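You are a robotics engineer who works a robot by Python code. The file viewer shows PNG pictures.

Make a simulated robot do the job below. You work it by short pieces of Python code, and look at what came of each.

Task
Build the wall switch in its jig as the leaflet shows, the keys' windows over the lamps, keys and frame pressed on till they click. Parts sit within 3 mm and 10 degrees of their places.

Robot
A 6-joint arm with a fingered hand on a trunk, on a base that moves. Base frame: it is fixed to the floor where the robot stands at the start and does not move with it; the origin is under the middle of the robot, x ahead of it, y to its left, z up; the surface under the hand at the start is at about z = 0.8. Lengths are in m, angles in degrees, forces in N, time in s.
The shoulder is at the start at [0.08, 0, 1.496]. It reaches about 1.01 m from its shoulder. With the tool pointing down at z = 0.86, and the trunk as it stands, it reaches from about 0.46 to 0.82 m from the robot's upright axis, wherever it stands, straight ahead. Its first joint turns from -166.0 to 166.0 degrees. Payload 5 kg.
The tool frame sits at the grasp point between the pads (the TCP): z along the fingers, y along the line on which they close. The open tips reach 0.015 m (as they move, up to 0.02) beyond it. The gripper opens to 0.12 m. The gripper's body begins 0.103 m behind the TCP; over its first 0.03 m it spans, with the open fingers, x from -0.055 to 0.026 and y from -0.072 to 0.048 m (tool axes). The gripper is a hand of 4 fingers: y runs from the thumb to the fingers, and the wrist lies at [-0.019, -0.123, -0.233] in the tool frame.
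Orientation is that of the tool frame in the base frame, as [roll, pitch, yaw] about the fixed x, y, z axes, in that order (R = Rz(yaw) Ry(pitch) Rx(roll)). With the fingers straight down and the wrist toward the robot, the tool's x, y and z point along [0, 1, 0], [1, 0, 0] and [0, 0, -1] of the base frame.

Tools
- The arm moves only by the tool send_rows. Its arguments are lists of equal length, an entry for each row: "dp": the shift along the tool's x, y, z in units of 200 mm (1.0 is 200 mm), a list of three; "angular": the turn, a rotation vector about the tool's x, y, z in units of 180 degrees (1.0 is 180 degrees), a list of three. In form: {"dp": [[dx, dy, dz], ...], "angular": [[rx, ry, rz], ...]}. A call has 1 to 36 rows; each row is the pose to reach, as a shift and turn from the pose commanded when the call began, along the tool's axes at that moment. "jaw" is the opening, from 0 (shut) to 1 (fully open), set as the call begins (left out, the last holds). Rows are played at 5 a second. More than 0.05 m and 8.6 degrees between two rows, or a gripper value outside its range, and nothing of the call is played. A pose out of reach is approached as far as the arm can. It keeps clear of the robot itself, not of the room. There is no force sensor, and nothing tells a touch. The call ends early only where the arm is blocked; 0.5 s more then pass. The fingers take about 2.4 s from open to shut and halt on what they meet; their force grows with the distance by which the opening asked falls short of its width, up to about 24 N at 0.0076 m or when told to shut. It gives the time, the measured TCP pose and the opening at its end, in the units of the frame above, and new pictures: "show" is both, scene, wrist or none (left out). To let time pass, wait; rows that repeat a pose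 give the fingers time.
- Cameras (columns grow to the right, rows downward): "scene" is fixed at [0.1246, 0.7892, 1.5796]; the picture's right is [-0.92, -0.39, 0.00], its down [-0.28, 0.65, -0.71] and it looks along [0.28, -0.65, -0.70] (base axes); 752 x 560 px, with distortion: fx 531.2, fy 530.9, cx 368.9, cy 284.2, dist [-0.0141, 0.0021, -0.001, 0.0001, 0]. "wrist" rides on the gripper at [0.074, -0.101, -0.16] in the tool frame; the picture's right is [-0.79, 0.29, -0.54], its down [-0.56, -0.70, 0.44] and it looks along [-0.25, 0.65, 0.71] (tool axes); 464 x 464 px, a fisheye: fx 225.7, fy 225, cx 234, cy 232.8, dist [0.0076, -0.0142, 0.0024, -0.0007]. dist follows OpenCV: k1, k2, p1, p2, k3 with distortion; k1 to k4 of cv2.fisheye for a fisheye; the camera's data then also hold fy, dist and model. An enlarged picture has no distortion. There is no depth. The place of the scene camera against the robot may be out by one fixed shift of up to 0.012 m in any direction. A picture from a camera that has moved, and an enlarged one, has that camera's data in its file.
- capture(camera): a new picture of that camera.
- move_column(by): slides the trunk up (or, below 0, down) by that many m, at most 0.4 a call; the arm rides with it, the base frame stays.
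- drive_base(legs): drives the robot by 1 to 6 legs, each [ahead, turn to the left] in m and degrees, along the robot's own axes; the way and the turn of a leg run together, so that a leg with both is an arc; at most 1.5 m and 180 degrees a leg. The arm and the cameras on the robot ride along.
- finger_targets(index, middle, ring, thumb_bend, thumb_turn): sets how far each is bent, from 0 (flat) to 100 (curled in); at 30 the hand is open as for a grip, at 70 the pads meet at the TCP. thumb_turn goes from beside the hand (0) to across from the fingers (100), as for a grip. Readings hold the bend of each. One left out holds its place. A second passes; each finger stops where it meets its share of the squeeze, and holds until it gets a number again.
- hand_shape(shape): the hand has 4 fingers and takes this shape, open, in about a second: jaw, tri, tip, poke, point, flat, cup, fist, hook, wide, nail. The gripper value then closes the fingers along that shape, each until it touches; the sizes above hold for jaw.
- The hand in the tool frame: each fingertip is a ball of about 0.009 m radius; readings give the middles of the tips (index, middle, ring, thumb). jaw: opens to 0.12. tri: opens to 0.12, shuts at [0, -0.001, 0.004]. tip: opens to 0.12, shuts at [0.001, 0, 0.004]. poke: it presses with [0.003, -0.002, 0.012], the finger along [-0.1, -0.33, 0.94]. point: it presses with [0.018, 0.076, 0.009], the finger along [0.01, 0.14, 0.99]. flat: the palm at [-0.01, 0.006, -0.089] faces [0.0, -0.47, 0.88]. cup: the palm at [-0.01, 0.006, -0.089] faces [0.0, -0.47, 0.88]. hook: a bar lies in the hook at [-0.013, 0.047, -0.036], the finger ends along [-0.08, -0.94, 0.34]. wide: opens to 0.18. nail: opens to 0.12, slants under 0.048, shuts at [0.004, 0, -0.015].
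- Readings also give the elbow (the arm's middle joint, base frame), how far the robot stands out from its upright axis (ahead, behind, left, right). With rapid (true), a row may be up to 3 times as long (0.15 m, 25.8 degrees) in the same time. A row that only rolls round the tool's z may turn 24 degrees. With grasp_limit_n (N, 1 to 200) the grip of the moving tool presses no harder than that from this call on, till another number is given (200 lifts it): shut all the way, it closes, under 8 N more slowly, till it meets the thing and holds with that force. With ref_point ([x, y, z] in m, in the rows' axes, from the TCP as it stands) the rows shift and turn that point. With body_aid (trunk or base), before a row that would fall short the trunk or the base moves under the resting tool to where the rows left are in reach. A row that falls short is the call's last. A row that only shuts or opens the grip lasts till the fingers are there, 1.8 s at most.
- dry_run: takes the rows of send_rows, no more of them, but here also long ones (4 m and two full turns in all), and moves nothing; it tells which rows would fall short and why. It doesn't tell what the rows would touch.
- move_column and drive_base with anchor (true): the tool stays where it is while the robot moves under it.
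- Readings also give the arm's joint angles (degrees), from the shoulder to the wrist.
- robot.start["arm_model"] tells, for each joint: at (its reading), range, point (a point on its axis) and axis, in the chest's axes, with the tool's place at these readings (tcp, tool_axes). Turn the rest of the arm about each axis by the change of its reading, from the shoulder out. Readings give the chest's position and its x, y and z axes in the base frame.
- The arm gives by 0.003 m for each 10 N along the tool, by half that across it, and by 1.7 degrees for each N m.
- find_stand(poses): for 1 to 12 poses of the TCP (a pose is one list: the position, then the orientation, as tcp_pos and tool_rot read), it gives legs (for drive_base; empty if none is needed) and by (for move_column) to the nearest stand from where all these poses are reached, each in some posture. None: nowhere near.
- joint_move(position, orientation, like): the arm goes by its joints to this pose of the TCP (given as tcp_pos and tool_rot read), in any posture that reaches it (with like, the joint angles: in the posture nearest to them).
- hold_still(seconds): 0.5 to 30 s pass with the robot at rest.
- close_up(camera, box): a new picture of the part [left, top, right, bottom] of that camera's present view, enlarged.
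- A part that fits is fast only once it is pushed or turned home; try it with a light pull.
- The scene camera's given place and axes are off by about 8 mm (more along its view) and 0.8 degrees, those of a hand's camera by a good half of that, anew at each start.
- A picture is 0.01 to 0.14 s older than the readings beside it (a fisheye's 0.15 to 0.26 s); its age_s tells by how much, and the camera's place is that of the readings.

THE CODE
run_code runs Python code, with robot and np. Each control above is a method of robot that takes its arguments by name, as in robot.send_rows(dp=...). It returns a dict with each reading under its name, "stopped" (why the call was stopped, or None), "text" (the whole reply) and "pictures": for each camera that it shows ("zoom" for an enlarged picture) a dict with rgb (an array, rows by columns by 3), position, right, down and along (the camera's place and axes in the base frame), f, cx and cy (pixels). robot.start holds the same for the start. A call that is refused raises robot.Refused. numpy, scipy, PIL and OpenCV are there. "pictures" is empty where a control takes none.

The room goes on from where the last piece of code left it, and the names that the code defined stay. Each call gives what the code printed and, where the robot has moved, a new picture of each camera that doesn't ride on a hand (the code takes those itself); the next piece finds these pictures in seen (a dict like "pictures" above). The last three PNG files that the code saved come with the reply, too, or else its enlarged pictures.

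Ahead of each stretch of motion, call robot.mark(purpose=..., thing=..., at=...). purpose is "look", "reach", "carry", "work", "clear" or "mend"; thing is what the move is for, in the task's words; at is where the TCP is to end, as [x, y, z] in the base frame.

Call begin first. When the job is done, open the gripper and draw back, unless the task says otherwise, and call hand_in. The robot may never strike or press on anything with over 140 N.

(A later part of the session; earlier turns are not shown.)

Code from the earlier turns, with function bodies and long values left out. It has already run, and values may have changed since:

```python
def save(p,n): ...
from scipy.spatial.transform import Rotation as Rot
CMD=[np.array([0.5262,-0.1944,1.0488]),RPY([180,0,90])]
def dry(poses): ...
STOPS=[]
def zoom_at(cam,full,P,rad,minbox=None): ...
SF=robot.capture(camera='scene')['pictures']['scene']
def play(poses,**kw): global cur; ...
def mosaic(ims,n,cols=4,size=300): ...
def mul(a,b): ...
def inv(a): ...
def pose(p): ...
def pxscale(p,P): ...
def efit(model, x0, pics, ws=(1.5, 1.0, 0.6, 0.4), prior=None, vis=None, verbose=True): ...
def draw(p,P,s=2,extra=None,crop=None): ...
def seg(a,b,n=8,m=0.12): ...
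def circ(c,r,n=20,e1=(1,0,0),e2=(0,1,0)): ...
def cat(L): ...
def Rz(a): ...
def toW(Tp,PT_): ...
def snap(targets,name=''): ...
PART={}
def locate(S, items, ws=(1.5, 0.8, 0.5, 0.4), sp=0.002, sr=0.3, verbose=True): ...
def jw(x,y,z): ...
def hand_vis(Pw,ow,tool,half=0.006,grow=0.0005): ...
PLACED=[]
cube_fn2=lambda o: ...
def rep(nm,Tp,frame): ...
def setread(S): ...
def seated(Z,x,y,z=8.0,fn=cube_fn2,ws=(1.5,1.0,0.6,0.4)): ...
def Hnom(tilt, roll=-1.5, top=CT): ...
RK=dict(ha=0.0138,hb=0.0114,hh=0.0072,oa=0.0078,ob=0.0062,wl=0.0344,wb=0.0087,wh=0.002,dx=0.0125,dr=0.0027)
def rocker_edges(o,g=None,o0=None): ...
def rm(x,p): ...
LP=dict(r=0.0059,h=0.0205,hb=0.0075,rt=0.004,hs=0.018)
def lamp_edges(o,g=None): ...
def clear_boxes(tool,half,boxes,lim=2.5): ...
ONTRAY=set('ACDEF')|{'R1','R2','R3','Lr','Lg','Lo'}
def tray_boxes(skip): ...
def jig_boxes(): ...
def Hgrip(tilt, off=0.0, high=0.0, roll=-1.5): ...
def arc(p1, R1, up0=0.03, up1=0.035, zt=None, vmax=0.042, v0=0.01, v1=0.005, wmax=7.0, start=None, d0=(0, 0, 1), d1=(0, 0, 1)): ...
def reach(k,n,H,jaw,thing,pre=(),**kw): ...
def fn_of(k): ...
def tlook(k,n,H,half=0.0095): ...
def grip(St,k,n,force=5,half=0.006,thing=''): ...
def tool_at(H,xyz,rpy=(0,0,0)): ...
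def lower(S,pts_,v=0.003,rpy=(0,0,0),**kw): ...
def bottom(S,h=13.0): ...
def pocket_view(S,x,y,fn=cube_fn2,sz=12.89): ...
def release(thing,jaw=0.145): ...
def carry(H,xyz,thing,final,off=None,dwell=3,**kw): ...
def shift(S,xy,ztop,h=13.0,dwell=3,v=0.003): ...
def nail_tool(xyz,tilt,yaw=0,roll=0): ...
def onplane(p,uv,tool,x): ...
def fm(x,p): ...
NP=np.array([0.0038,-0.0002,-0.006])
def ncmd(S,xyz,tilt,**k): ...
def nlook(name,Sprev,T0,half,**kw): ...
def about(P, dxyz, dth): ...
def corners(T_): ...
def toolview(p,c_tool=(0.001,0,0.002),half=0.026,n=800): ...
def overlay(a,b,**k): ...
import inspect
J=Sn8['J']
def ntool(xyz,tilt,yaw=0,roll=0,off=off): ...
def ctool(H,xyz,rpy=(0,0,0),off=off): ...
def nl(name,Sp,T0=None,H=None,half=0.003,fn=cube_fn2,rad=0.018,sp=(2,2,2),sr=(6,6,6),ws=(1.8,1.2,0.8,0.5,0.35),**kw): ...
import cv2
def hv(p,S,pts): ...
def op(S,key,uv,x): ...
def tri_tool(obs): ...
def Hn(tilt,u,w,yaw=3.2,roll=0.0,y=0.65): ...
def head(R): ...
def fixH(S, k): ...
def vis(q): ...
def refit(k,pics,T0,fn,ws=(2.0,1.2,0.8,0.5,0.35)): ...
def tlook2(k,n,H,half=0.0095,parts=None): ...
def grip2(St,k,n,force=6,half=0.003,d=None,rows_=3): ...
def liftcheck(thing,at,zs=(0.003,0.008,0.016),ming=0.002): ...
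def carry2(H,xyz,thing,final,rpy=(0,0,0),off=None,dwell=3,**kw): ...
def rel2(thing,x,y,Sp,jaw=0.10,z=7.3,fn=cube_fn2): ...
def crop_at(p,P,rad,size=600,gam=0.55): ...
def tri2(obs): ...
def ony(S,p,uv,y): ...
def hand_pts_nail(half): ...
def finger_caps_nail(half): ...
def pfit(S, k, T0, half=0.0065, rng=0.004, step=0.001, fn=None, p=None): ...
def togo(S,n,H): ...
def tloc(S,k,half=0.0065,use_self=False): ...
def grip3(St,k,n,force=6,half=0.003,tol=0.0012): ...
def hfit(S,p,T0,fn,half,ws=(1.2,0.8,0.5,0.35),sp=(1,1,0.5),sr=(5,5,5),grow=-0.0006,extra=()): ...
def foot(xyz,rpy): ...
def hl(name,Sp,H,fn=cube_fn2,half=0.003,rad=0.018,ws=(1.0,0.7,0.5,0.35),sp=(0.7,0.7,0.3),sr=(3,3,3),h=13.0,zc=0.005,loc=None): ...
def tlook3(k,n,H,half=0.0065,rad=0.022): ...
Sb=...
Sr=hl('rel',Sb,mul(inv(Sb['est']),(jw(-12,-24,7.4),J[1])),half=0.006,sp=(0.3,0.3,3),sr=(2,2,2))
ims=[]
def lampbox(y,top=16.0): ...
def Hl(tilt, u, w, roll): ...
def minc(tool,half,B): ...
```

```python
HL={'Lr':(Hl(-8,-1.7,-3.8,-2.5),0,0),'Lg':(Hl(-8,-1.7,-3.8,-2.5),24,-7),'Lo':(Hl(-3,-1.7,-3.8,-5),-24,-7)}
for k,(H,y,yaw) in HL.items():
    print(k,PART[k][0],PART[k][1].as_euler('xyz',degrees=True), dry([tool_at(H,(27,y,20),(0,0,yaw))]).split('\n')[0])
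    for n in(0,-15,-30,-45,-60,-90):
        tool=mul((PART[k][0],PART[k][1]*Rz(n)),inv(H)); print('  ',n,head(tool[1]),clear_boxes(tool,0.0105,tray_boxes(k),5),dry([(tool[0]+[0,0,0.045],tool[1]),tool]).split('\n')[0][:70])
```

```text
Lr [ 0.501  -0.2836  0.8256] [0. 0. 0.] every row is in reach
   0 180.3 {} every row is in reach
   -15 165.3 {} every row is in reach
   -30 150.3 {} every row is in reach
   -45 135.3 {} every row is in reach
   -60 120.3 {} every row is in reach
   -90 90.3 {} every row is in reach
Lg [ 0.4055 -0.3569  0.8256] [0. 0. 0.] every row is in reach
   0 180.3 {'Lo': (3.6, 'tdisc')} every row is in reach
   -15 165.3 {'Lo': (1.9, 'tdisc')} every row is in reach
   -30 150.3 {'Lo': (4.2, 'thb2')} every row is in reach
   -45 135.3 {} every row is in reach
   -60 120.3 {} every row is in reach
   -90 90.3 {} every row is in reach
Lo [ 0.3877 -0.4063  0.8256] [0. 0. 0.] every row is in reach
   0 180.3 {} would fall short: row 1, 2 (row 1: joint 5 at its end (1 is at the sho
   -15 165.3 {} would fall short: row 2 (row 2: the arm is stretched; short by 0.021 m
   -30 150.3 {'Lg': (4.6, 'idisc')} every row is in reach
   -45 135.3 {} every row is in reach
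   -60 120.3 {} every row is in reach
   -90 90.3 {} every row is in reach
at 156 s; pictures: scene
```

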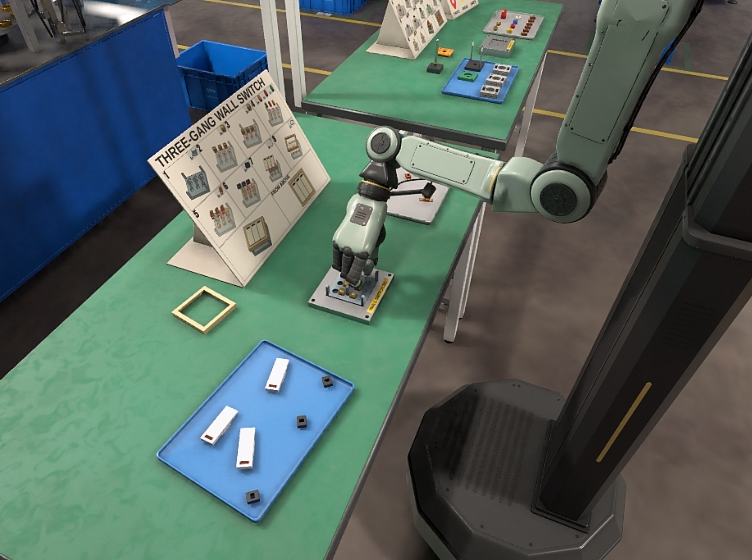

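```python
src=inspect.getsource(pfit).replace("x[2]/0.1]","x[2]/(0.0001 if k[0]=='L' else 0.1)]"); exec(src)
Hc=HL['Lr'][0]; OFFT=np.array([-0.0002,-0.0003,0.0008])
r=reach('Lr',-30,Hc,0.12,'red lamp',up0=0.025,up1=0.025,v0=0.008,d0=(-0.05,0,1))
St=tlook3('Lr',-30,Hc,rad=0.028)
Zc=zoom_at('scene',SF,jw(0,0,8),0.045)
for x in(12,-12):
    for y in(24,0,-24): seated(Zc,x,y,7.4)
save(Zc,'b.png')
```

```text
19 rows
t 159.4 tcp [ 0.5034 -0.2844  0.8163] rot [177.6, 8.1, 149.9] err mm [-0.9 -0.6  0.7] deg [-0.14 -0.04 -0.11] gap 0.0142 tips [[0.0051, 0.0168, -0.0152], [0.0028, -0.0169, -0.0173]] stopped None
read-cmd [-1.45 -0.08  0.78]
  fit n [117, 113, 106, 51, 42] med mm 0.07 inl 0.9
  est [ 0.5031 -0.2843  0.8166] vs cmd [-1.2  -0.55  1.05] [-0.05  0.   -0.14] vs est0 [-0.23 -0.36  0.41]
  fit n [30] med mm 0.037 inl 0.97
part moved [-0.04 -0.02  0.  ] 0.0
to go mm [ 0.96  0.23 -0.25] deg [ 0.05 -0.    0.14] nails in part [-2.42 -0.02 -3.55]
seated [12.26 24.08  7.36] [-0.6  0.2 -0. ]
seated [12.17  0.09  6.95] [-0.6  0.2 -0.9]
seated [ 11.9  -24.     7.22] [-0.6  0.1  0.3]
seated [-11.51  24.1    6.7 ] [-0.5 -0.2  0.1]
seated [-11.69   0.1    7.2 ] [-0.3  0.1 -0.7]
seated [-11.81 -23.92   6.71] [-0.5  0.3  0. ]
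at 159 s; pictures: scene, a.png, b.png
```

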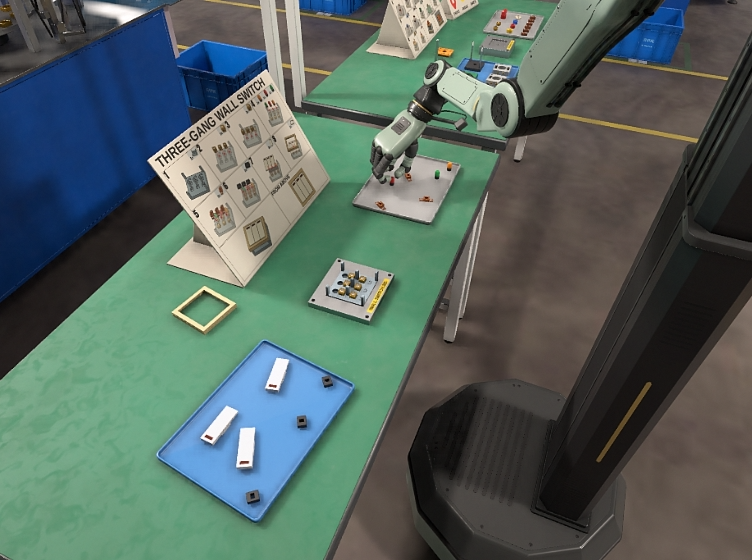

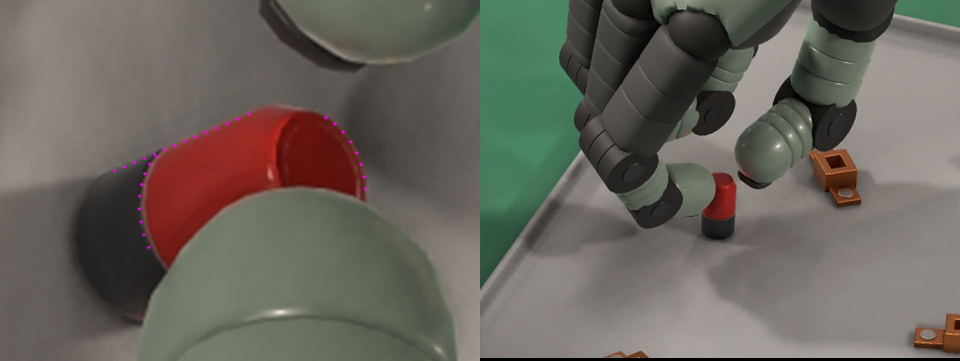

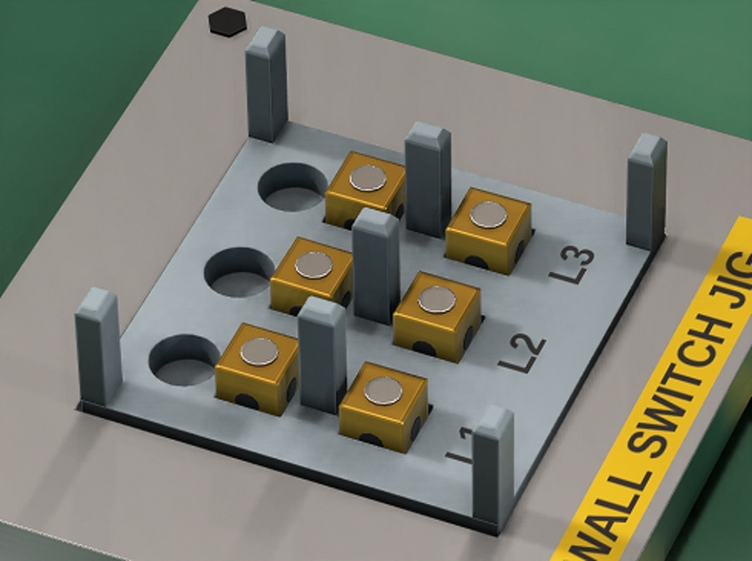

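```python
src=inspect.getsource(grip3).replace("sr=(1.5,1.5,4)","sr=(1.5,1.5,0.01 if k[0]=='L' else 4)").replace("0.022)","0.028 if k[0]=='L' else 0.022)"); exec(src)
St['d']=St['d']*1.1
Sg=grip3(St,'Lr',-30,force=5)
Z1=zoom_at('scene',SF,PART['Lr'][0],0.02,30); mosaic([crop_at(Z1,PART['Lr'][0]-[0,0,0.005],0.022,600,0.7)[0]],'b.png',1,600)
```

```text
t 160.5 tcp [ 0.5039 -0.2851  0.8143] rot [177.6, 8.2, 149.9] err mm [-1.5 -1.6 -1. ] deg [-0.19 -0.12 -0.11] gap 0.0057 tips [[0.0043, 0.012, -0.0152], [0.0036, -0.0139, -0.0157]] stopped None
[74.0, 95.0, 97.0, 48.0, 100.0]
  fit n [124, 112, 107, 50, 40] med mm 0.075 inl 0.89
  est [ 0.5041 -0.2841  0.8162] vs cmd [-1.24 -0.54  0.9 ] [-0.07 -0.04 -0.12] vs est0 [-0.26  0.25  0.22]
  fit n [24] med mm 0.013 inl 0.96
part moved [0.16 0.4  0.  ] -0.0
  fit n [24] med mm 0.013 inl 0.93
moved [ 0.04 -0.05 -0.01] [0.5 0.2 0. ]
in tool [ 1.6  -0.39 -9.71] [ 178.    -8.3 -179.8]
nails in part [-1.64  0.32 -3.98]
at 160 s; pictures: scene, a.png, b.png
```

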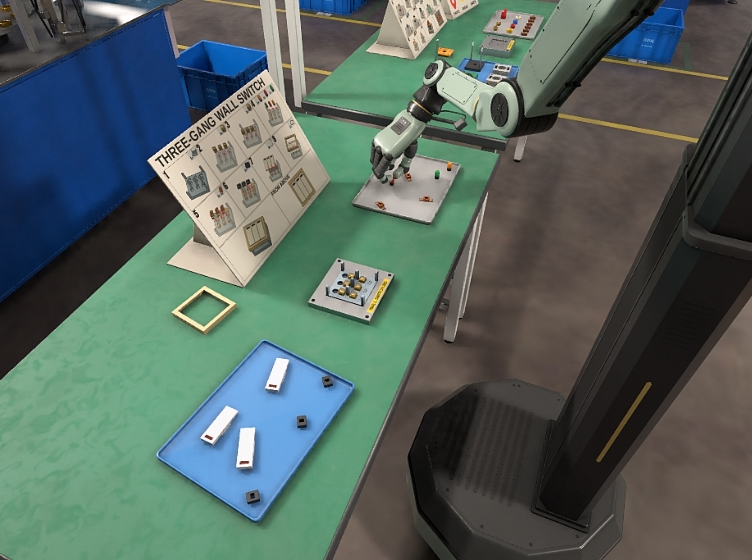

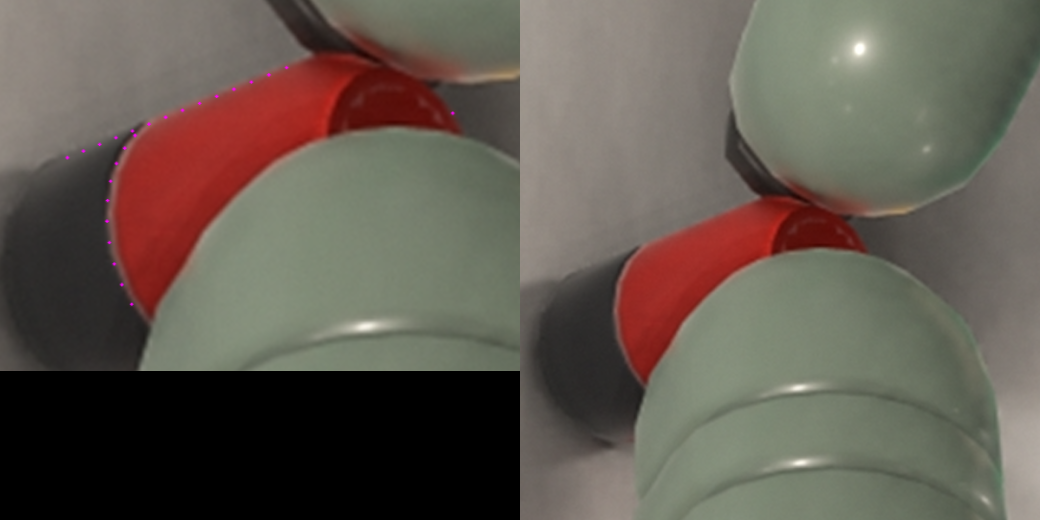

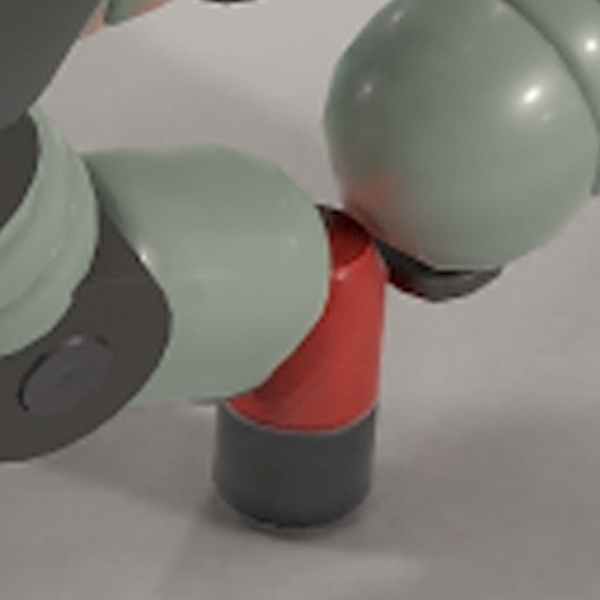

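```python
H=mul(inv(Sg['est']),(Sg['P'][0],Sg['P'][1]*Rz(-30))); rep('H',H,(np.zeros(3),Rot.identity()))
print(clear_boxes(tool_at(H,(27,0,20.2)),0.0059,jig_boxes(),3),clear_boxes(tool_at(H,(27,0,25.5)),0.0059,jig_boxes(),3))
OFFC=np.array([-0.0022,-0.0005,0.0005])
if liftcheck('red lamp',tool_at(H,(27,0,20))[0]-OFFC):
    r=carry2(H,(27,0,25.5),'red lamp',(27,0,20),up0=0.018)
    Sa=hl('lamp L2',Sr,H,fn=lamp_edges,rad=0.024,ws=(1.5,1.0,0.7,0.5,0.35),sr=(4,4,0.01),h=22,zc=0.01)
```

```text
H [ 1.64 -0.33 -9.73] [ 177.5   -8.1 -179.8]
{'post4': (1.0, 'tdisc'), 'post3': (1.0, 'idisc')} {}
t 161.6 tcp [ 0.504  -0.2838  0.8308] rot [177.7, 8.1, 149.8] err mm [-1.4 -0.3 -0.5] deg [-0.22  0.01 -0.23] gap 0.0056 tips [[0.0043, 0.012, -0.0152], [0.0028, -0.013, -0.0161]] stopped None
20 rows
t 165.7 tcp [0.4678 0.102  0.8308] rot [177.4, 7.8, -178.7] err mm [-0.9  1.4 -0.4] deg [0.13 0.28 0.08] gap 0.0056 tips [[0.0043, 0.012, -0.0152], [0.0028, -0.013, -0.0161]] stopped None
  fit n [143, 84, 267, 98, 156, 146] med mm 0.057 inl 0.87
  vs cmd [-1.72 -0.01 -0.66] [0.09 0.23 0.06] vs read [-1.18 -1.94  0.02] [-0.02 -0.09 -0.05]
  base in jig [-0.33 -0.37 -0.03] [-0.   0.   0.1]
nails at [25.95  0.72 20.4 ]
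  fit n [27] med mm 0.022 inl 1.0
part [27.46  0.72 24.37] [ 3.8 -1.   0.1]
in tool [ 1.76 -0.03 -9.73] [-178.7   -6.9 -179.8]
bottom [27.83  2.18  2.43]
at 166 s; pictures: scene, a.png
```

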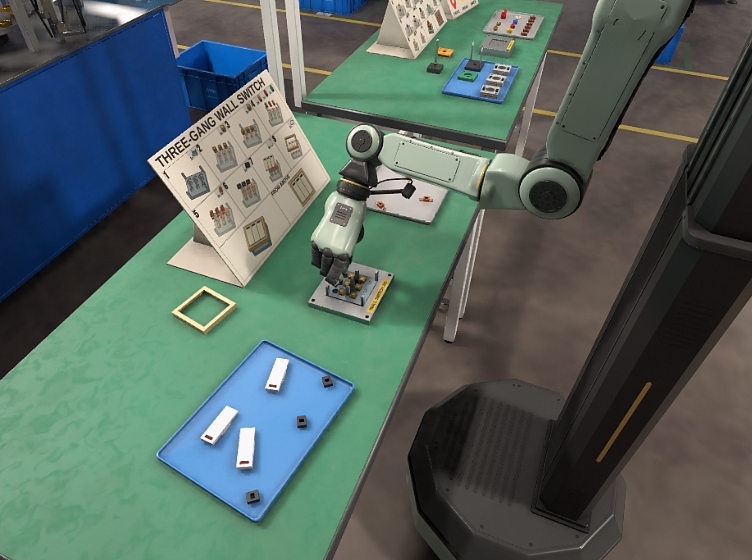

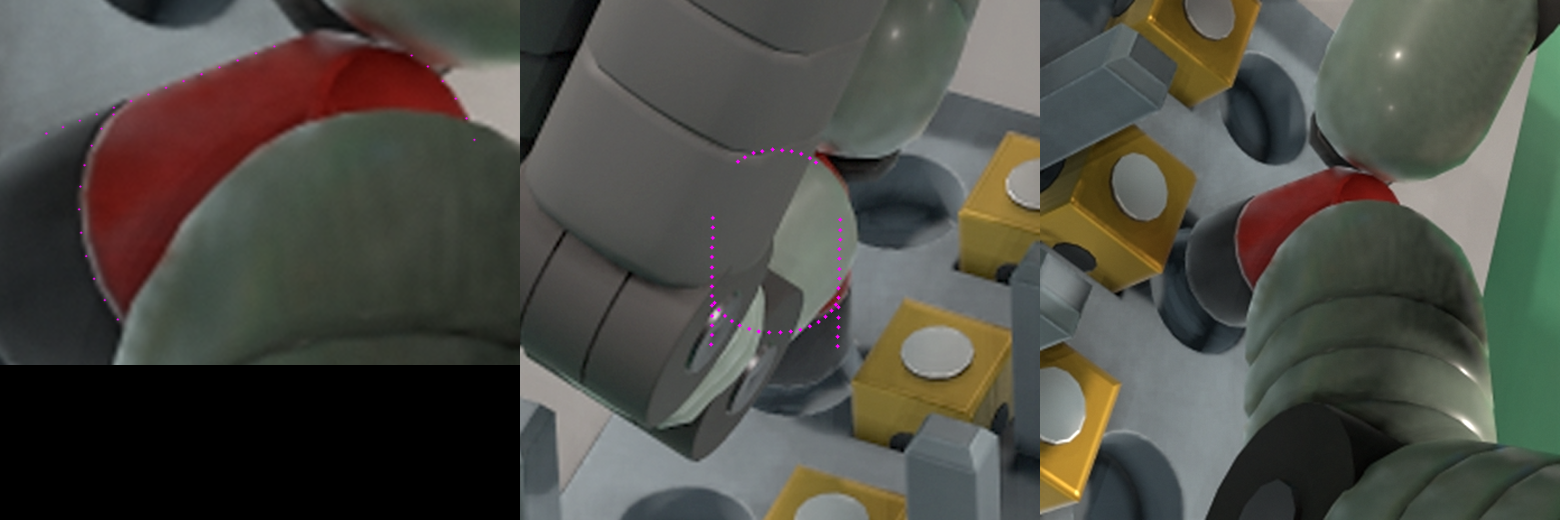

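```python
def lamp2(o,g=None):
    g=g or LP2; a=np.arctan2(o[1],o[0]); e=np.array([np.cos(a),np.sin(a),0]); t=np.array([-e[1],e[0],0]); L=[]
    for s in(1,-1):
        L.append(seg(s*t*g['rf']+[0,0,-g['h']+0.0015],s*t*g['rf']+[0,0,g['hb']-g['h']-0.0005],8,0.03))
        L.append(seg(s*t*g['r']+[0,0,g['hb']-g['h']+0.0005],s*t*g['r2']+[0,0,g['hs']-g['h']],8,0.03))
    b=np.linspace(-1.25,1.25,16)[:,None]
    L.append((g['r']*(np.cos(b)*e+np.sin(b)*t)+[0,0,g['hb']-g['h']],-np.sin(b)*e+np.cos(b)*t))
    b=np.linspace(-1.35,1.35,20)[:,None]
    L.append((g['rf']*(np.cos(b)*e+np.sin(b)*t)+[0,0,g['c']-g['h']],-np.sin(b)*e+np.cos(b)*t))
    b=np.linspace(-0.9,0.9,10)[:,None]
    L.append((-g['rt']*(np.cos(b)*e+np.sin(b)*t),-np.sin(b)*e+np.cos(b)*t))
    return cat(L)
LP2={**LP,'rf':LP['r'],'r2':LP['r'],'c':0.001}
pics=[];own={}
for S_ in STOPS[-16:]:
    for k in('Lg','Lo'):
        if k in S_['z'] and S_['name'].endswith(' D'): pics.append(S_['z'][k]); own[id(pics[-1])]=(k,len(pics)-1)
keys=['rf','r','r2','c','hb','rt']
def lm(x,p):
    k,i=own[id(p)]; g={**LP2,**dict(zip(keys,x[:6]))}; T_=(PART[k][0]+[x[6+2*i],x[7+2*i],0],PART[k][1]); return toW(T_,lamp2(pose(p)[0]-PART[k][0],g))
x0=np.r_[[LP2[k] for k in keys],np.zeros(2*len(pics))]
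x=efit(lm,x0,pics,ws=(1.0,0.6,0.4,0.3),prior=lambda x:x[6:]/0.001); LP2.update(dict(zip(keys,x[:6]))); print({k:round(v*1000,2) for k,v in LP2.items()})
ims=[draw(p,lm(x,p)[0],3,crop=40) for p in pics[:2]]
S=Sa; T0=mul(S['est'],H)
Tp=hfit(S,S['z']['cube'],T0,lamp2,0.003,ws=(1.5,1.0,0.7,0.5,0.35),sp=(0.7,0.7,0.3),sr=(4,4,0.01)); rep('wrist',Tp,J); S['T']=Tp; bottom(S,22); ims+=hfit.ims
def sover(S,T_,fn,zc,rad):
    q=S['scene']['cube']; im,f,g=crop_at(q,T_[0]-[0,0,zc],rad,700,0.6); L=fn(T_[1].inv().apply(pose(q)[0]-T_[0]))
    for uv in f(toW(T_,L)[0]): cv2.circle(im,tuple(np.round(uv).astype(int)),2,(255,0,255),-1)
    return im,f
im,f=sover(S,Tp,lamp2,0.015,0.016)
for uv in f(toW(J,circ([0.027,0,0],0.0064,40))[0]): cv2.circle(im,tuple(np.round(uv).astype(int)),2,(0,255,255),-1)
mosaic(ims+[im],'a.png',2,650)
```

```text
fit n [65, 68, 65, 70, 64, 70, 66, 73] med mm 0.042 inl 0.92
{'r': np.float64(5.99), 'h': 21.96, 'hb': np.float64(9.01), 'rt': np.float64(4.46), 'hs': 18.0, 'rf': np.float64(5.97), 'r2': np.float64(6.02), 'c': np.float64(1.32)}
  fit n [46] med mm 0.036 inl 0.94
wrist [27.75  0.74 24.52] [2.1 1.4 0.2]
bottom [27.21  1.53  2.54]
at 166 s; pictures: a.png
```

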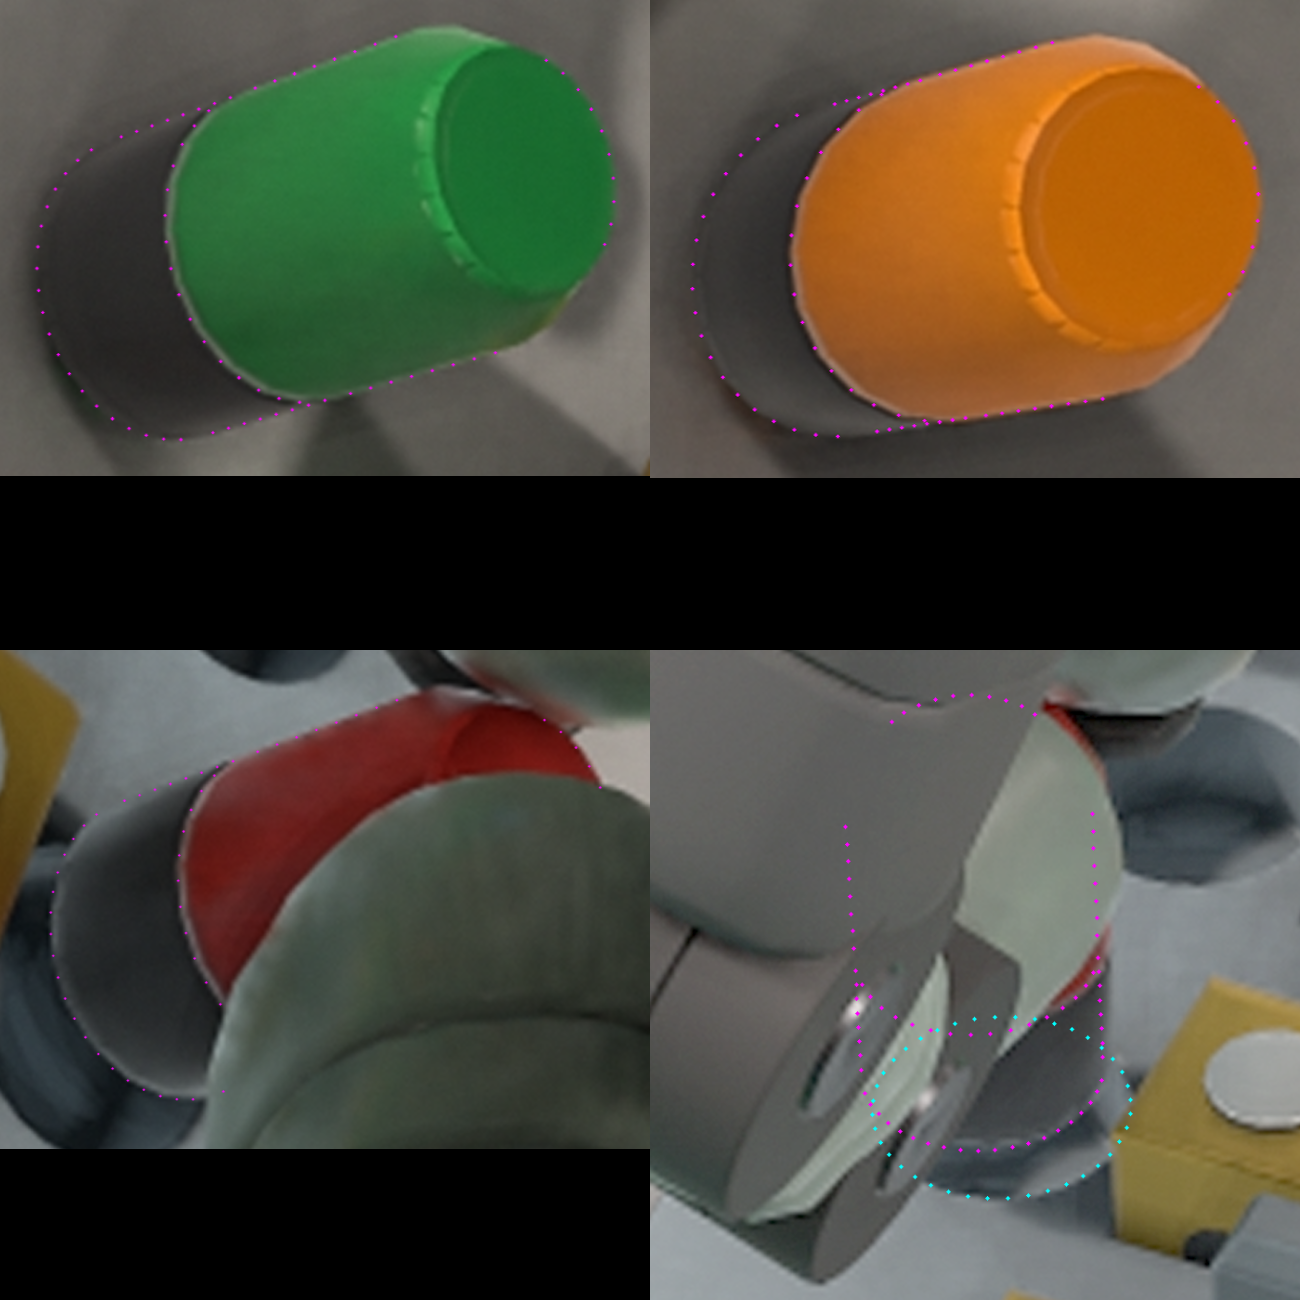

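```python
Tp2=hfit(S,S['z']['cube'],Tp,lamp2,0.003,ws=(0.9,0.6,0.4,0.3),sp=(1,1,1),sr=(4,4,0.01),extra=[S['scene']['cube']],grow=-0.0015); rep('joint',Tp2,J); S['T']=Tp2; b=bottom(S,21); mosaic(hfit.ims,'b.png',2,450)
fn_of=lambda k: cube_fn2 if k in 'ABCDEF' else (rocker_edges if k[0]=='R' else lamp2)
S['H']=mul(inv(S['est']),Tp2)
if abs(b[0]-26.9)<0.5 and abs(b[1]-1.2)<0.5:
    r=shift(S,(27.0,0.0),20.2,h=21,v=0.0025)
    Sb=hl('lamp L2 in',Sa,S['H'],fn=lamp2,rad=0.024,sr=(3,3,0.01),h=21,zc=0.01)
```

```text
fit n [47, 14] med mm 0.034 inl 0.94
joint [27.74  0.69 24.55] [2.2 1.5 0.2]
bottom [27.17  1.51  3.57]
shift [-0.13 -1.51 -4.35]
t 167.0 tcp [0.4681 0.0999 0.8274] rot [177.4, 7.8, -178.7] err mm [-0.4  0.8  0.6] deg [0.13 0.28 0.08] gap 0.0056 tips [[0.0043, 0.012, -0.0152], [0.0028, -0.013, -0.0161]] stopped None
  fit n [139, 85, 263, 98, 156, 140] med mm 0.061 inl 0.9
  vs cmd [-2.3   0.05  0.03] [0.08 0.2  0.07] vs read [-1.94 -1.03 -0.12] [-0.02 -0.12 -0.  ]
  base in jig [-0.33 -0.4   0.  ] [-0.   0.   0.1]
nails at [25.2  -0.67 16.71]
  fit n [27] med mm 0.026 inl 0.97
part [26.95 -0.4  20.9 ] [-0.6  1.4  0.2]
in tool [ 1.48  0.24 -9.9 ] [ 176.9   -9.3 -179.7]
bottom [26.45 -0.61 -0.09]
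at 167 s; pictures: scene, b.png, a.png
```

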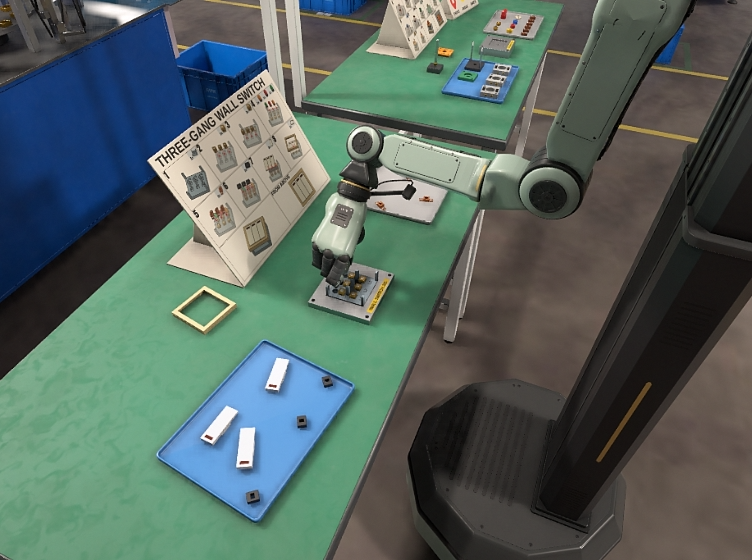

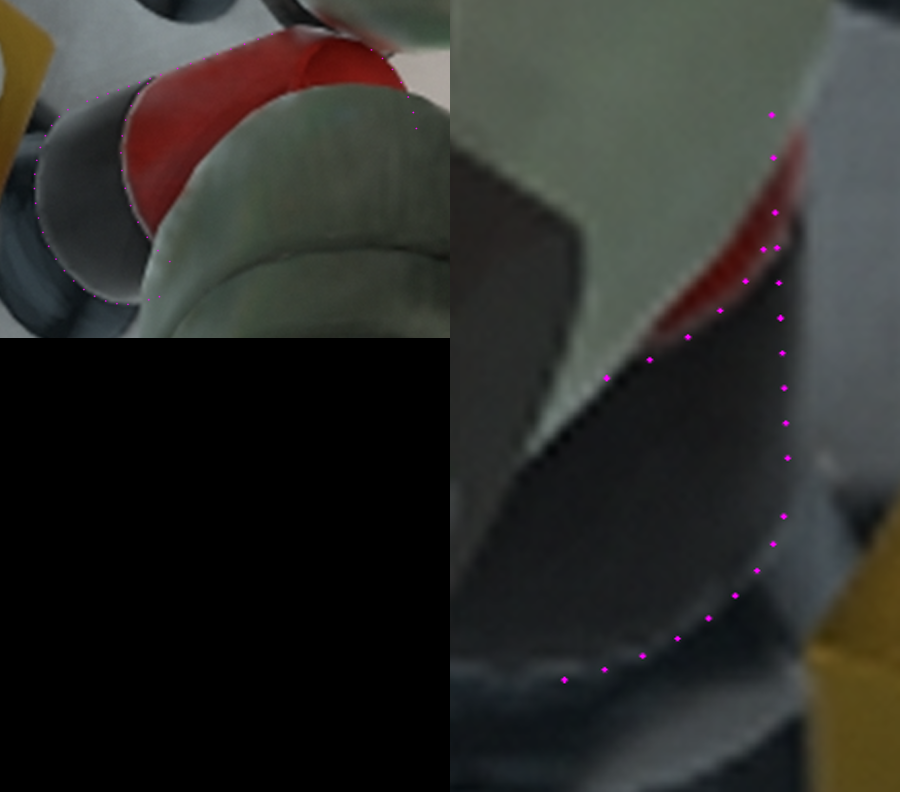

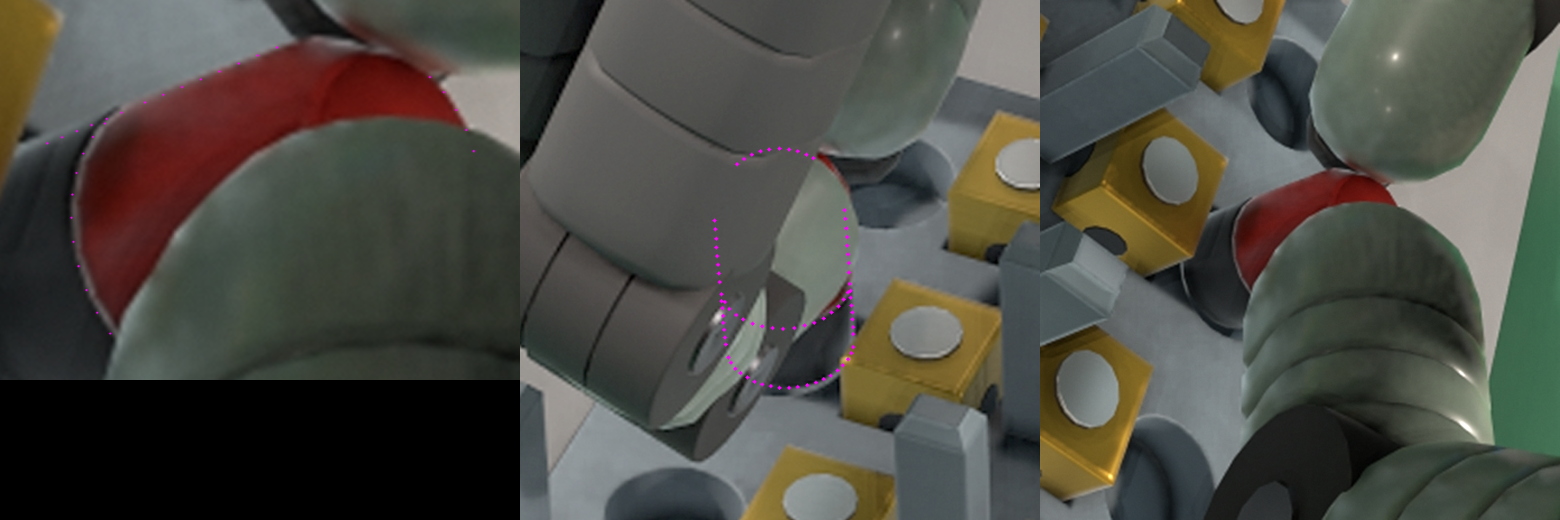

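```python
r=shift(Sb,(26.95,-0.05),19.5,h=21,v=0.0025,dwell=2)
Sc=hl('lamp L2 in2',Sb,Sb['H'],fn=lamp2,rad=0.024,sr=(3,3,0.01),h=21,zc=0.01)
e=mul(inv(J),Sc['T'])
if e[0][2]<0.0204:
    robot.mark(purpose='clear',thing='red lamp',at=(CMD[0]+[0,0,0.03]).round(4).tolist())
    r=play([(CMD[0],CMD[1])],jaw=0.10)
    Sr=hl('rel',Sc,mul(inv(Sc['est']),(jw(27,0,16),J[1])),fn=lamp2,rad=0.024,half=0.006,sp=(0.3,0.3,3),sr=(2,2,0.01),h=21,zc=0.008,ws=(2,1.2,0.7,0.4))
```

```text
shift [ 0.49  0.57 -1.4 ]
t 167.7 tcp [0.4676 0.1004 0.8259] rot [177.4, 7.8, -178.7] err mm [-1.4  0.7  0.5] deg [0.13 0.28 0.08] gap 0.0056 tips [[0.0043, 0.012, -0.0152], [0.0028, -0.013, -0.0161]] stopped None
  fit n [134, 86, 266, 97, 155, 135] med mm 0.056 inl 0.88
  vs cmd [-2.74 -0.42  0.22] [0.08 0.23 0.07] vs read [-1.68 -1.56 -0.93] [-0.02 -0.07 -0.02]
  base in jig [-0.31 -0.37 -0.03] [-0.   0.   0.1]
nails at [25.23 -0.61 15.53]
  fit n [27] med mm 0.021 inl 1.0
part [27.03 -0.29 19.69] [-1.2  0.8  0.2]
in tool [ 1.45  0.3  -9.86] [ 176.2   -8.7 -179.8]
bottom [26.72 -0.73 -1.31]
t 169.0 tcp [0.4676 0.1004 0.8259] rot [177.4, 7.8, -178.7] err mm [-1.4  0.7  0.5] deg [0.13 0.28 0.08] gap 0.012 tips [[0.0048, 0.016, -0.0135], [0.0036, -0.0163, -0.0159]] stopped None
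  fit n [136, 84, 260, 100, 148, 136] med mm 0.058 inl 0.89
  vs cmd [-2.74 -0.43  0.37] [0.11 0.16 0.06] vs read [-1.68 -1.57 -0.77] [ 0.01 -0.14 -0.04]
  base in jig [-0.32 -0.37 -0.02] [-0.   0.   0.1]
nails at [25.23 -0.63 15.67]
  fit n [24] med mm 0.03 inl 0.97
part [27.01 -0.02 15.6 ] [-0.7 -0.9 -0. ]
in tool [ 2.05  0.4  -5.66] [ 176.7   -7.  -179.7]
bottom [27.33 -0.28 -5.4 ]
at 169 s; pictures: scene, a.png
```

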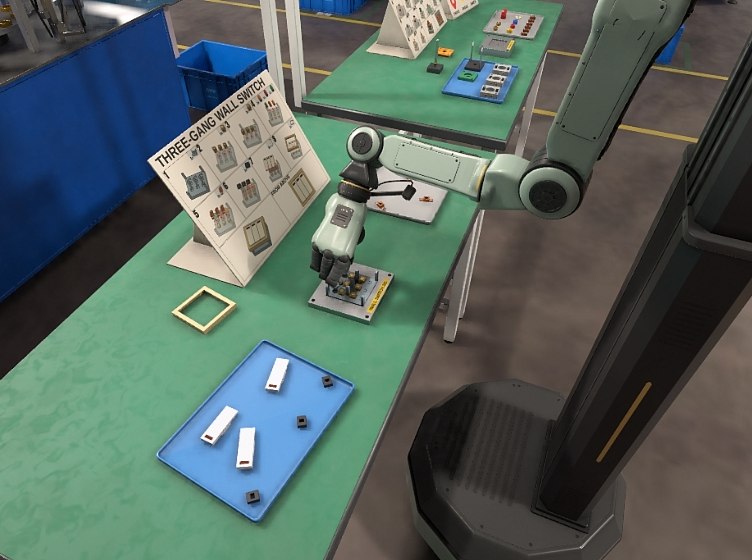

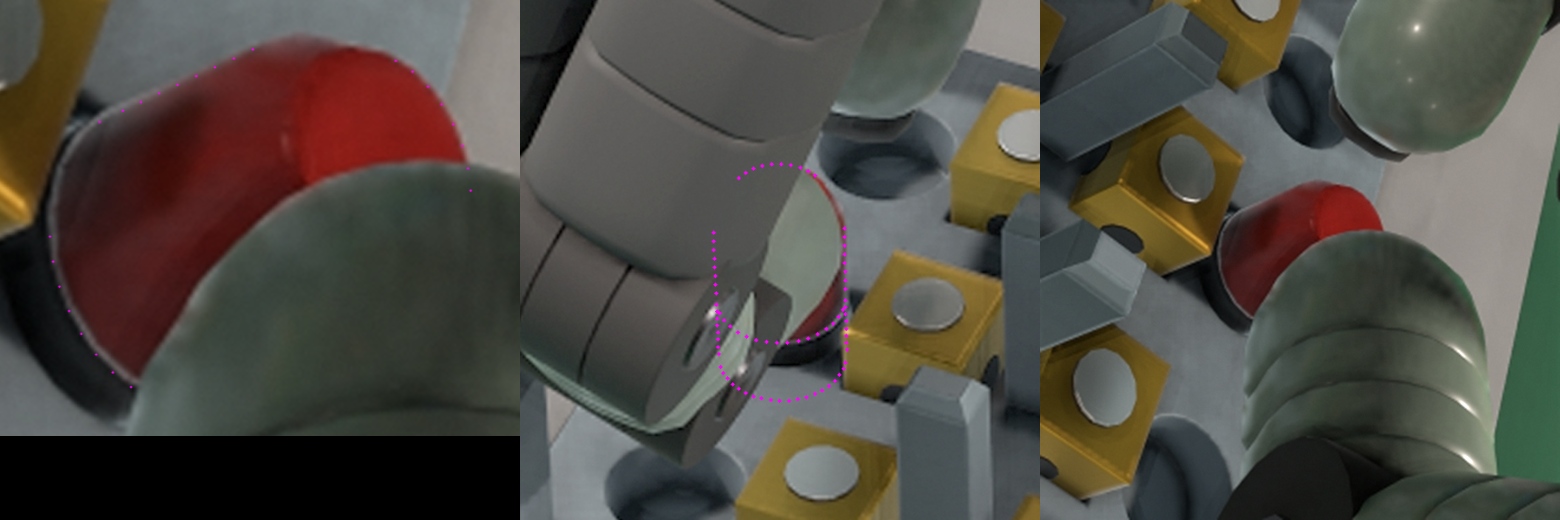

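```python
PLACED.append((np.array([27,0,15.8])/1000,np.array([9,9,15.8])/1000))
Hc=Hl(-8,-1.7,-3.7,-2.5); OFFT=np.array([-0.0005,-0.0005,0.0009])
r=reach('Lg',-45,Hc,0.12,'green lamp',up0=0.02,up1=0.025,v0=0.008)
St=tlook3('Lg',-45,Hc,rad=0.028)
```

```text
21 rows
t 173.4 tcp [ 0.4076 -0.3585  0.8159] rot [177.4, 8.3, 134.7] err mm [-1.2 -0.8  0.3] deg [-0.14 -0.28 -0.29] gap 0.0136 tips [[0.005, 0.0169, -0.014], [0.0035, -0.0168, -0.0158]] stopped None
read-cmd [-0.73 -0.44  1.03]
  fit n [100, 104] med mm 0.07 inl 0.87
  est [ 0.4094 -0.3575  0.8149] vs cmd [ 0.54  0.16 -0.62] [ 0.03 -0.34 -0.22] vs est0 [ 1.31  0.63 -1.43]
  fit n [41] med mm 0.038 inl 0.89
part moved [-0.4   0.37  0.  ] -0.0
to go mm [-1.44 -0.28  1.52] deg [-0.03  0.34  0.22] nails in part [-0.91  1.86 -5.24]
at 173 s; pictures: scene, a.png
```

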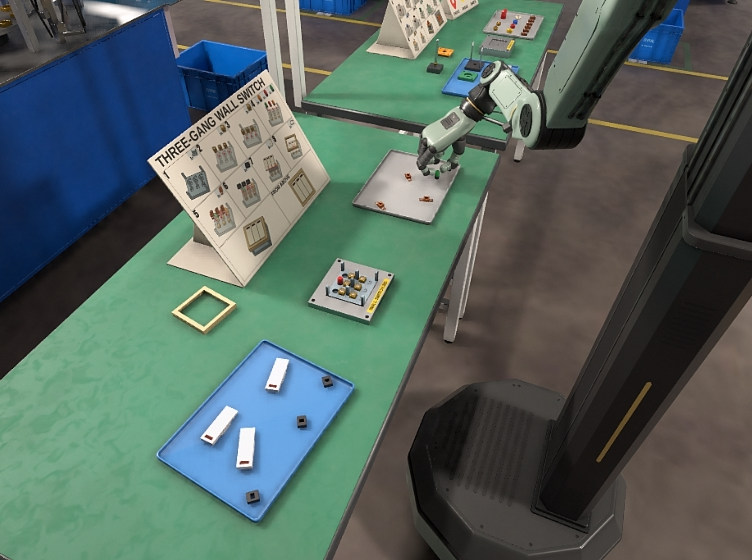

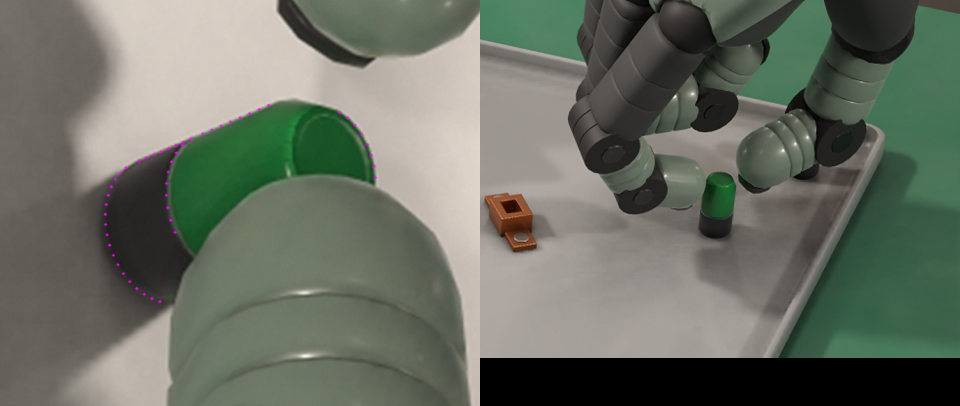

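```python
StG=St
tloc(St,'Lg',use_self=True)
def tover(S,k,p,est):
    im,f,g=crop_at(p,PART[k][0],0.025,600,0.7); s=pxscale(p,PART[k][0][None])[0]*600/(2*0.025*pxscale(p,PART[k][0][None])[0])
    for c,r_ in(((0.0029,-0.0172,-0.0163),0.010),((0.0048,0.0168,-0.0143),0.0087)):
        uv=f((est[0]+est[1].apply(c))[None])[0]; cv2.circle(im,tuple(np.round(uv).astype(int)),int(r_*s),(255,0,255),1)
    for uv in f(toW(PART[k],lamp2(pose(p)[0]-PART[k][0]))[0]): cv2.circle(im,tuple(np.round(uv).astype(int)),1,(0,255,255),-1)
    return im
SLr=[S_ for S_ in STOPS if S_['name']=='at Lr'][0]
mosaic([tover(SLr,'Lr',SLr['scene']['part'],SLr['est']),tover(St,'Lg',St['scene']['part'],St['est']),tover(St,'Lg',St['scene']['part'],St['est0'])],'a.png',3,600)
```

```text
fit n [43, 94, 100] med mm 0.067 inl 0.88
  est [ 0.4089 -0.358   0.8158] vs cmd [ 0.07 -0.3   0.21] [-0.09 -0.26 -0.2 ] vs est0 [ 0.83  0.17 -0.6 ]
at 173 s; pictures: a.png
```

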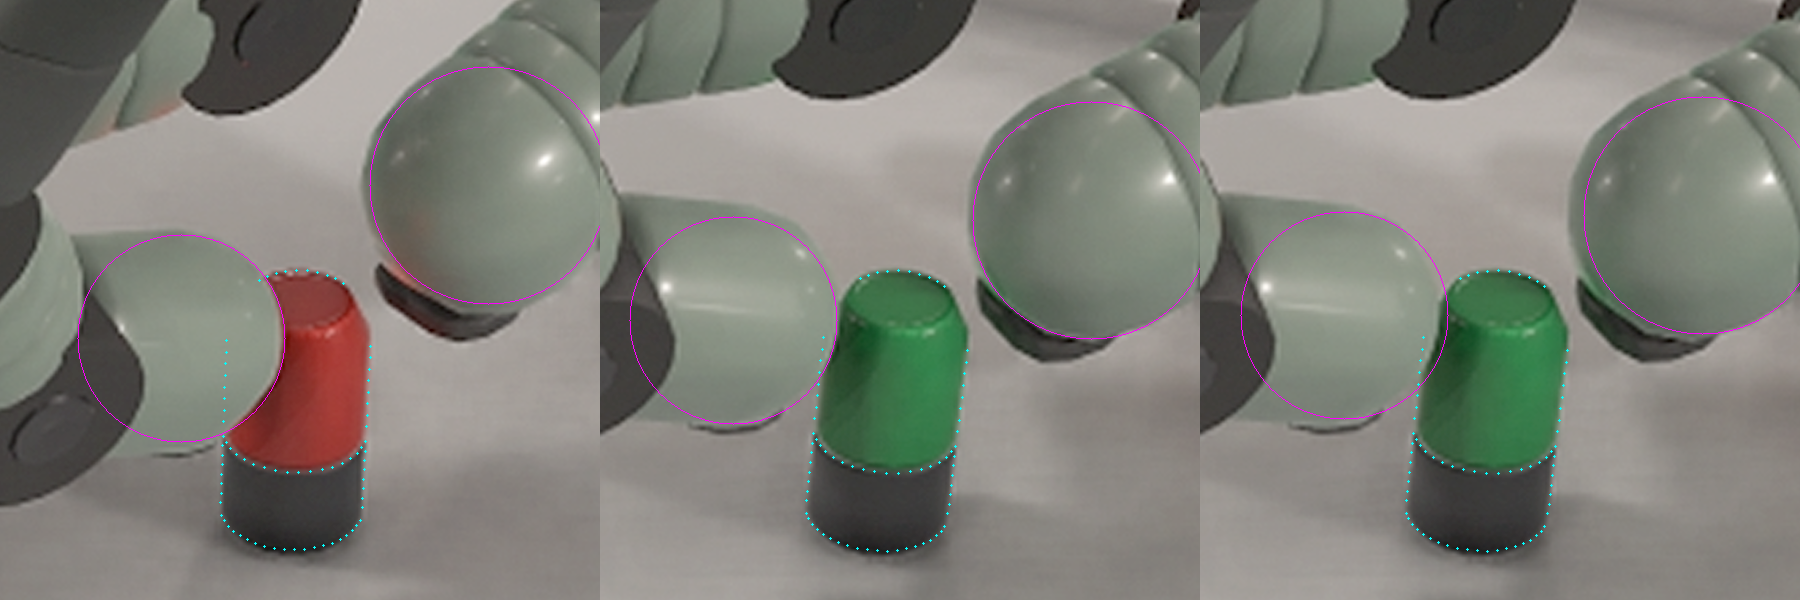

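```python
src=inspect.getsource(tlook3).replace("tloc(S,k,half); S['P']=pfit(S,k,PART[k],half);","tloc(S,k,half,use_self=True); S['P']=pfit(S,k,PART[k],half);"); exec(src)
St['P']=pfit(St,'Lg',PART['Lg']); togo(St,-45,Hc); St['d'][2]-=0.0002
def grip4(St,k,n,force=5,half=0.003):
    d=St['d']; big=np.linalg.norm(d)>0.002 or (k[0]!='L' and np.degrees(St['dR'].magnitude())>1.5)
    if big:
        Rn=Rot.from_rotvec([0,0,St['dR'].as_rotvec()[2]])*CMD[1]
        play([(CMD[0]+d,Rn)]); r=play([(CMD[0],CMD[1])],jaw=0.0,grasp_limit_n=force)
    else: r=play([(CMD[0]+d,CMD[1])]*3,jaw=0.0,grasp_limit_n=force)
    print(r['bend'])
    others=sorted([q for q in ONTRAY if q!=k],key=lambda q:np.linalg.norm(PART[q][0]-PART[k][0]))[:6]
    S=snap({q:((St['P'] if q==k else PART[q])[0],0.028) for q in [k]+others},'grip '+k); setread(S); S['est']=S['est0']=(St['est'][0]+(d+S['read'][0]-St['read'][0])/2,S['read'][1]*St['read'][1].inv()*St['est'][1])
    S['scene']['part']=zoom_at('scene',SF,PART[k][0],0.03); its=[]
    for q in S['z']:
        if q==k: continue
        o=pose(S['z'][q])[0]; Pw=toW(PART[q],fn_of(q)(PART[q][1].inv().apply(o-PART[q][0])))[0]
        if hand_vis(Pw,o,S['est'],half,0.002).all(): its.append((S['z'][q],PART[q],fn_of(q),None))
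    if len(its)>=1: locate(S,its,ws=(1.5,0.8,0.5,0.4),sp=0.0003,sr=0.1)
    T1=pfit(S,k,St['P'],half,rng=0.003); Tp=(T1[0],T1[1]*Rz(n)); rep('in tool',Tp,S['est'])
    print('nails in part',(Tp[1].inv().apply(S['est'][0]+S['est'][1].apply(NP)-Tp[0])*1000).round(2))
    mosaic([pfit.im,toolview(S['z'][k],(0.004,0,-0.008),0.016,600),crop_at(S['scene']['part'],PART[k][0]-[0,0,0.005],0.024,600,0.7)[0]],'a.png',3,520)
    S['H']=mul(inv(S['est']),Tp); S['P']=T1; ONTRAY.discard(k); return S
Sg=grip4(St,'Lg',-45)
```

```text
fit n [42] med mm 0.036 inl 0.91
part moved [0.   0.01 0.  ] -0.0
to go mm [-0.56 -0.19  0.69] deg [0.09 0.26 0.2 ] nails in part [-1.46  1.19 -4.41]
t 175.1 tcp [ 0.4077 -0.358   0.8185] rot [177.4, 8.3, 134.7] err mm [-0.6 -0.1  2.4] deg [-0.14 -0.28 -0.29] gap 0.0048 tips [[0.0049, 0.0107, -0.015], [0.0025, -0.0133, -0.0172]] stopped None
[75.0, 99.0, 100.0, 49.0, 100.0]
  fit n [97, 112] med mm 0.066 inl 0.87
  est [ 0.4087 -0.3581  0.8164] vs cmd [ 0.38 -0.26  0.36] [-0.01 -0.4  -0.27] vs est0 [ 0.19 -0.39 -0.62]
  fit n [35] med mm 0.044 inl 0.95
part moved [-1.24  0.25  0.  ] -0.0
in tool [ 2.78 -1.6  -9.73] [ 177.2   -8.3 -179.9]
nails in part [-0.48  1.59 -3.77]
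at 175 s; pictures: scene, a.png
```

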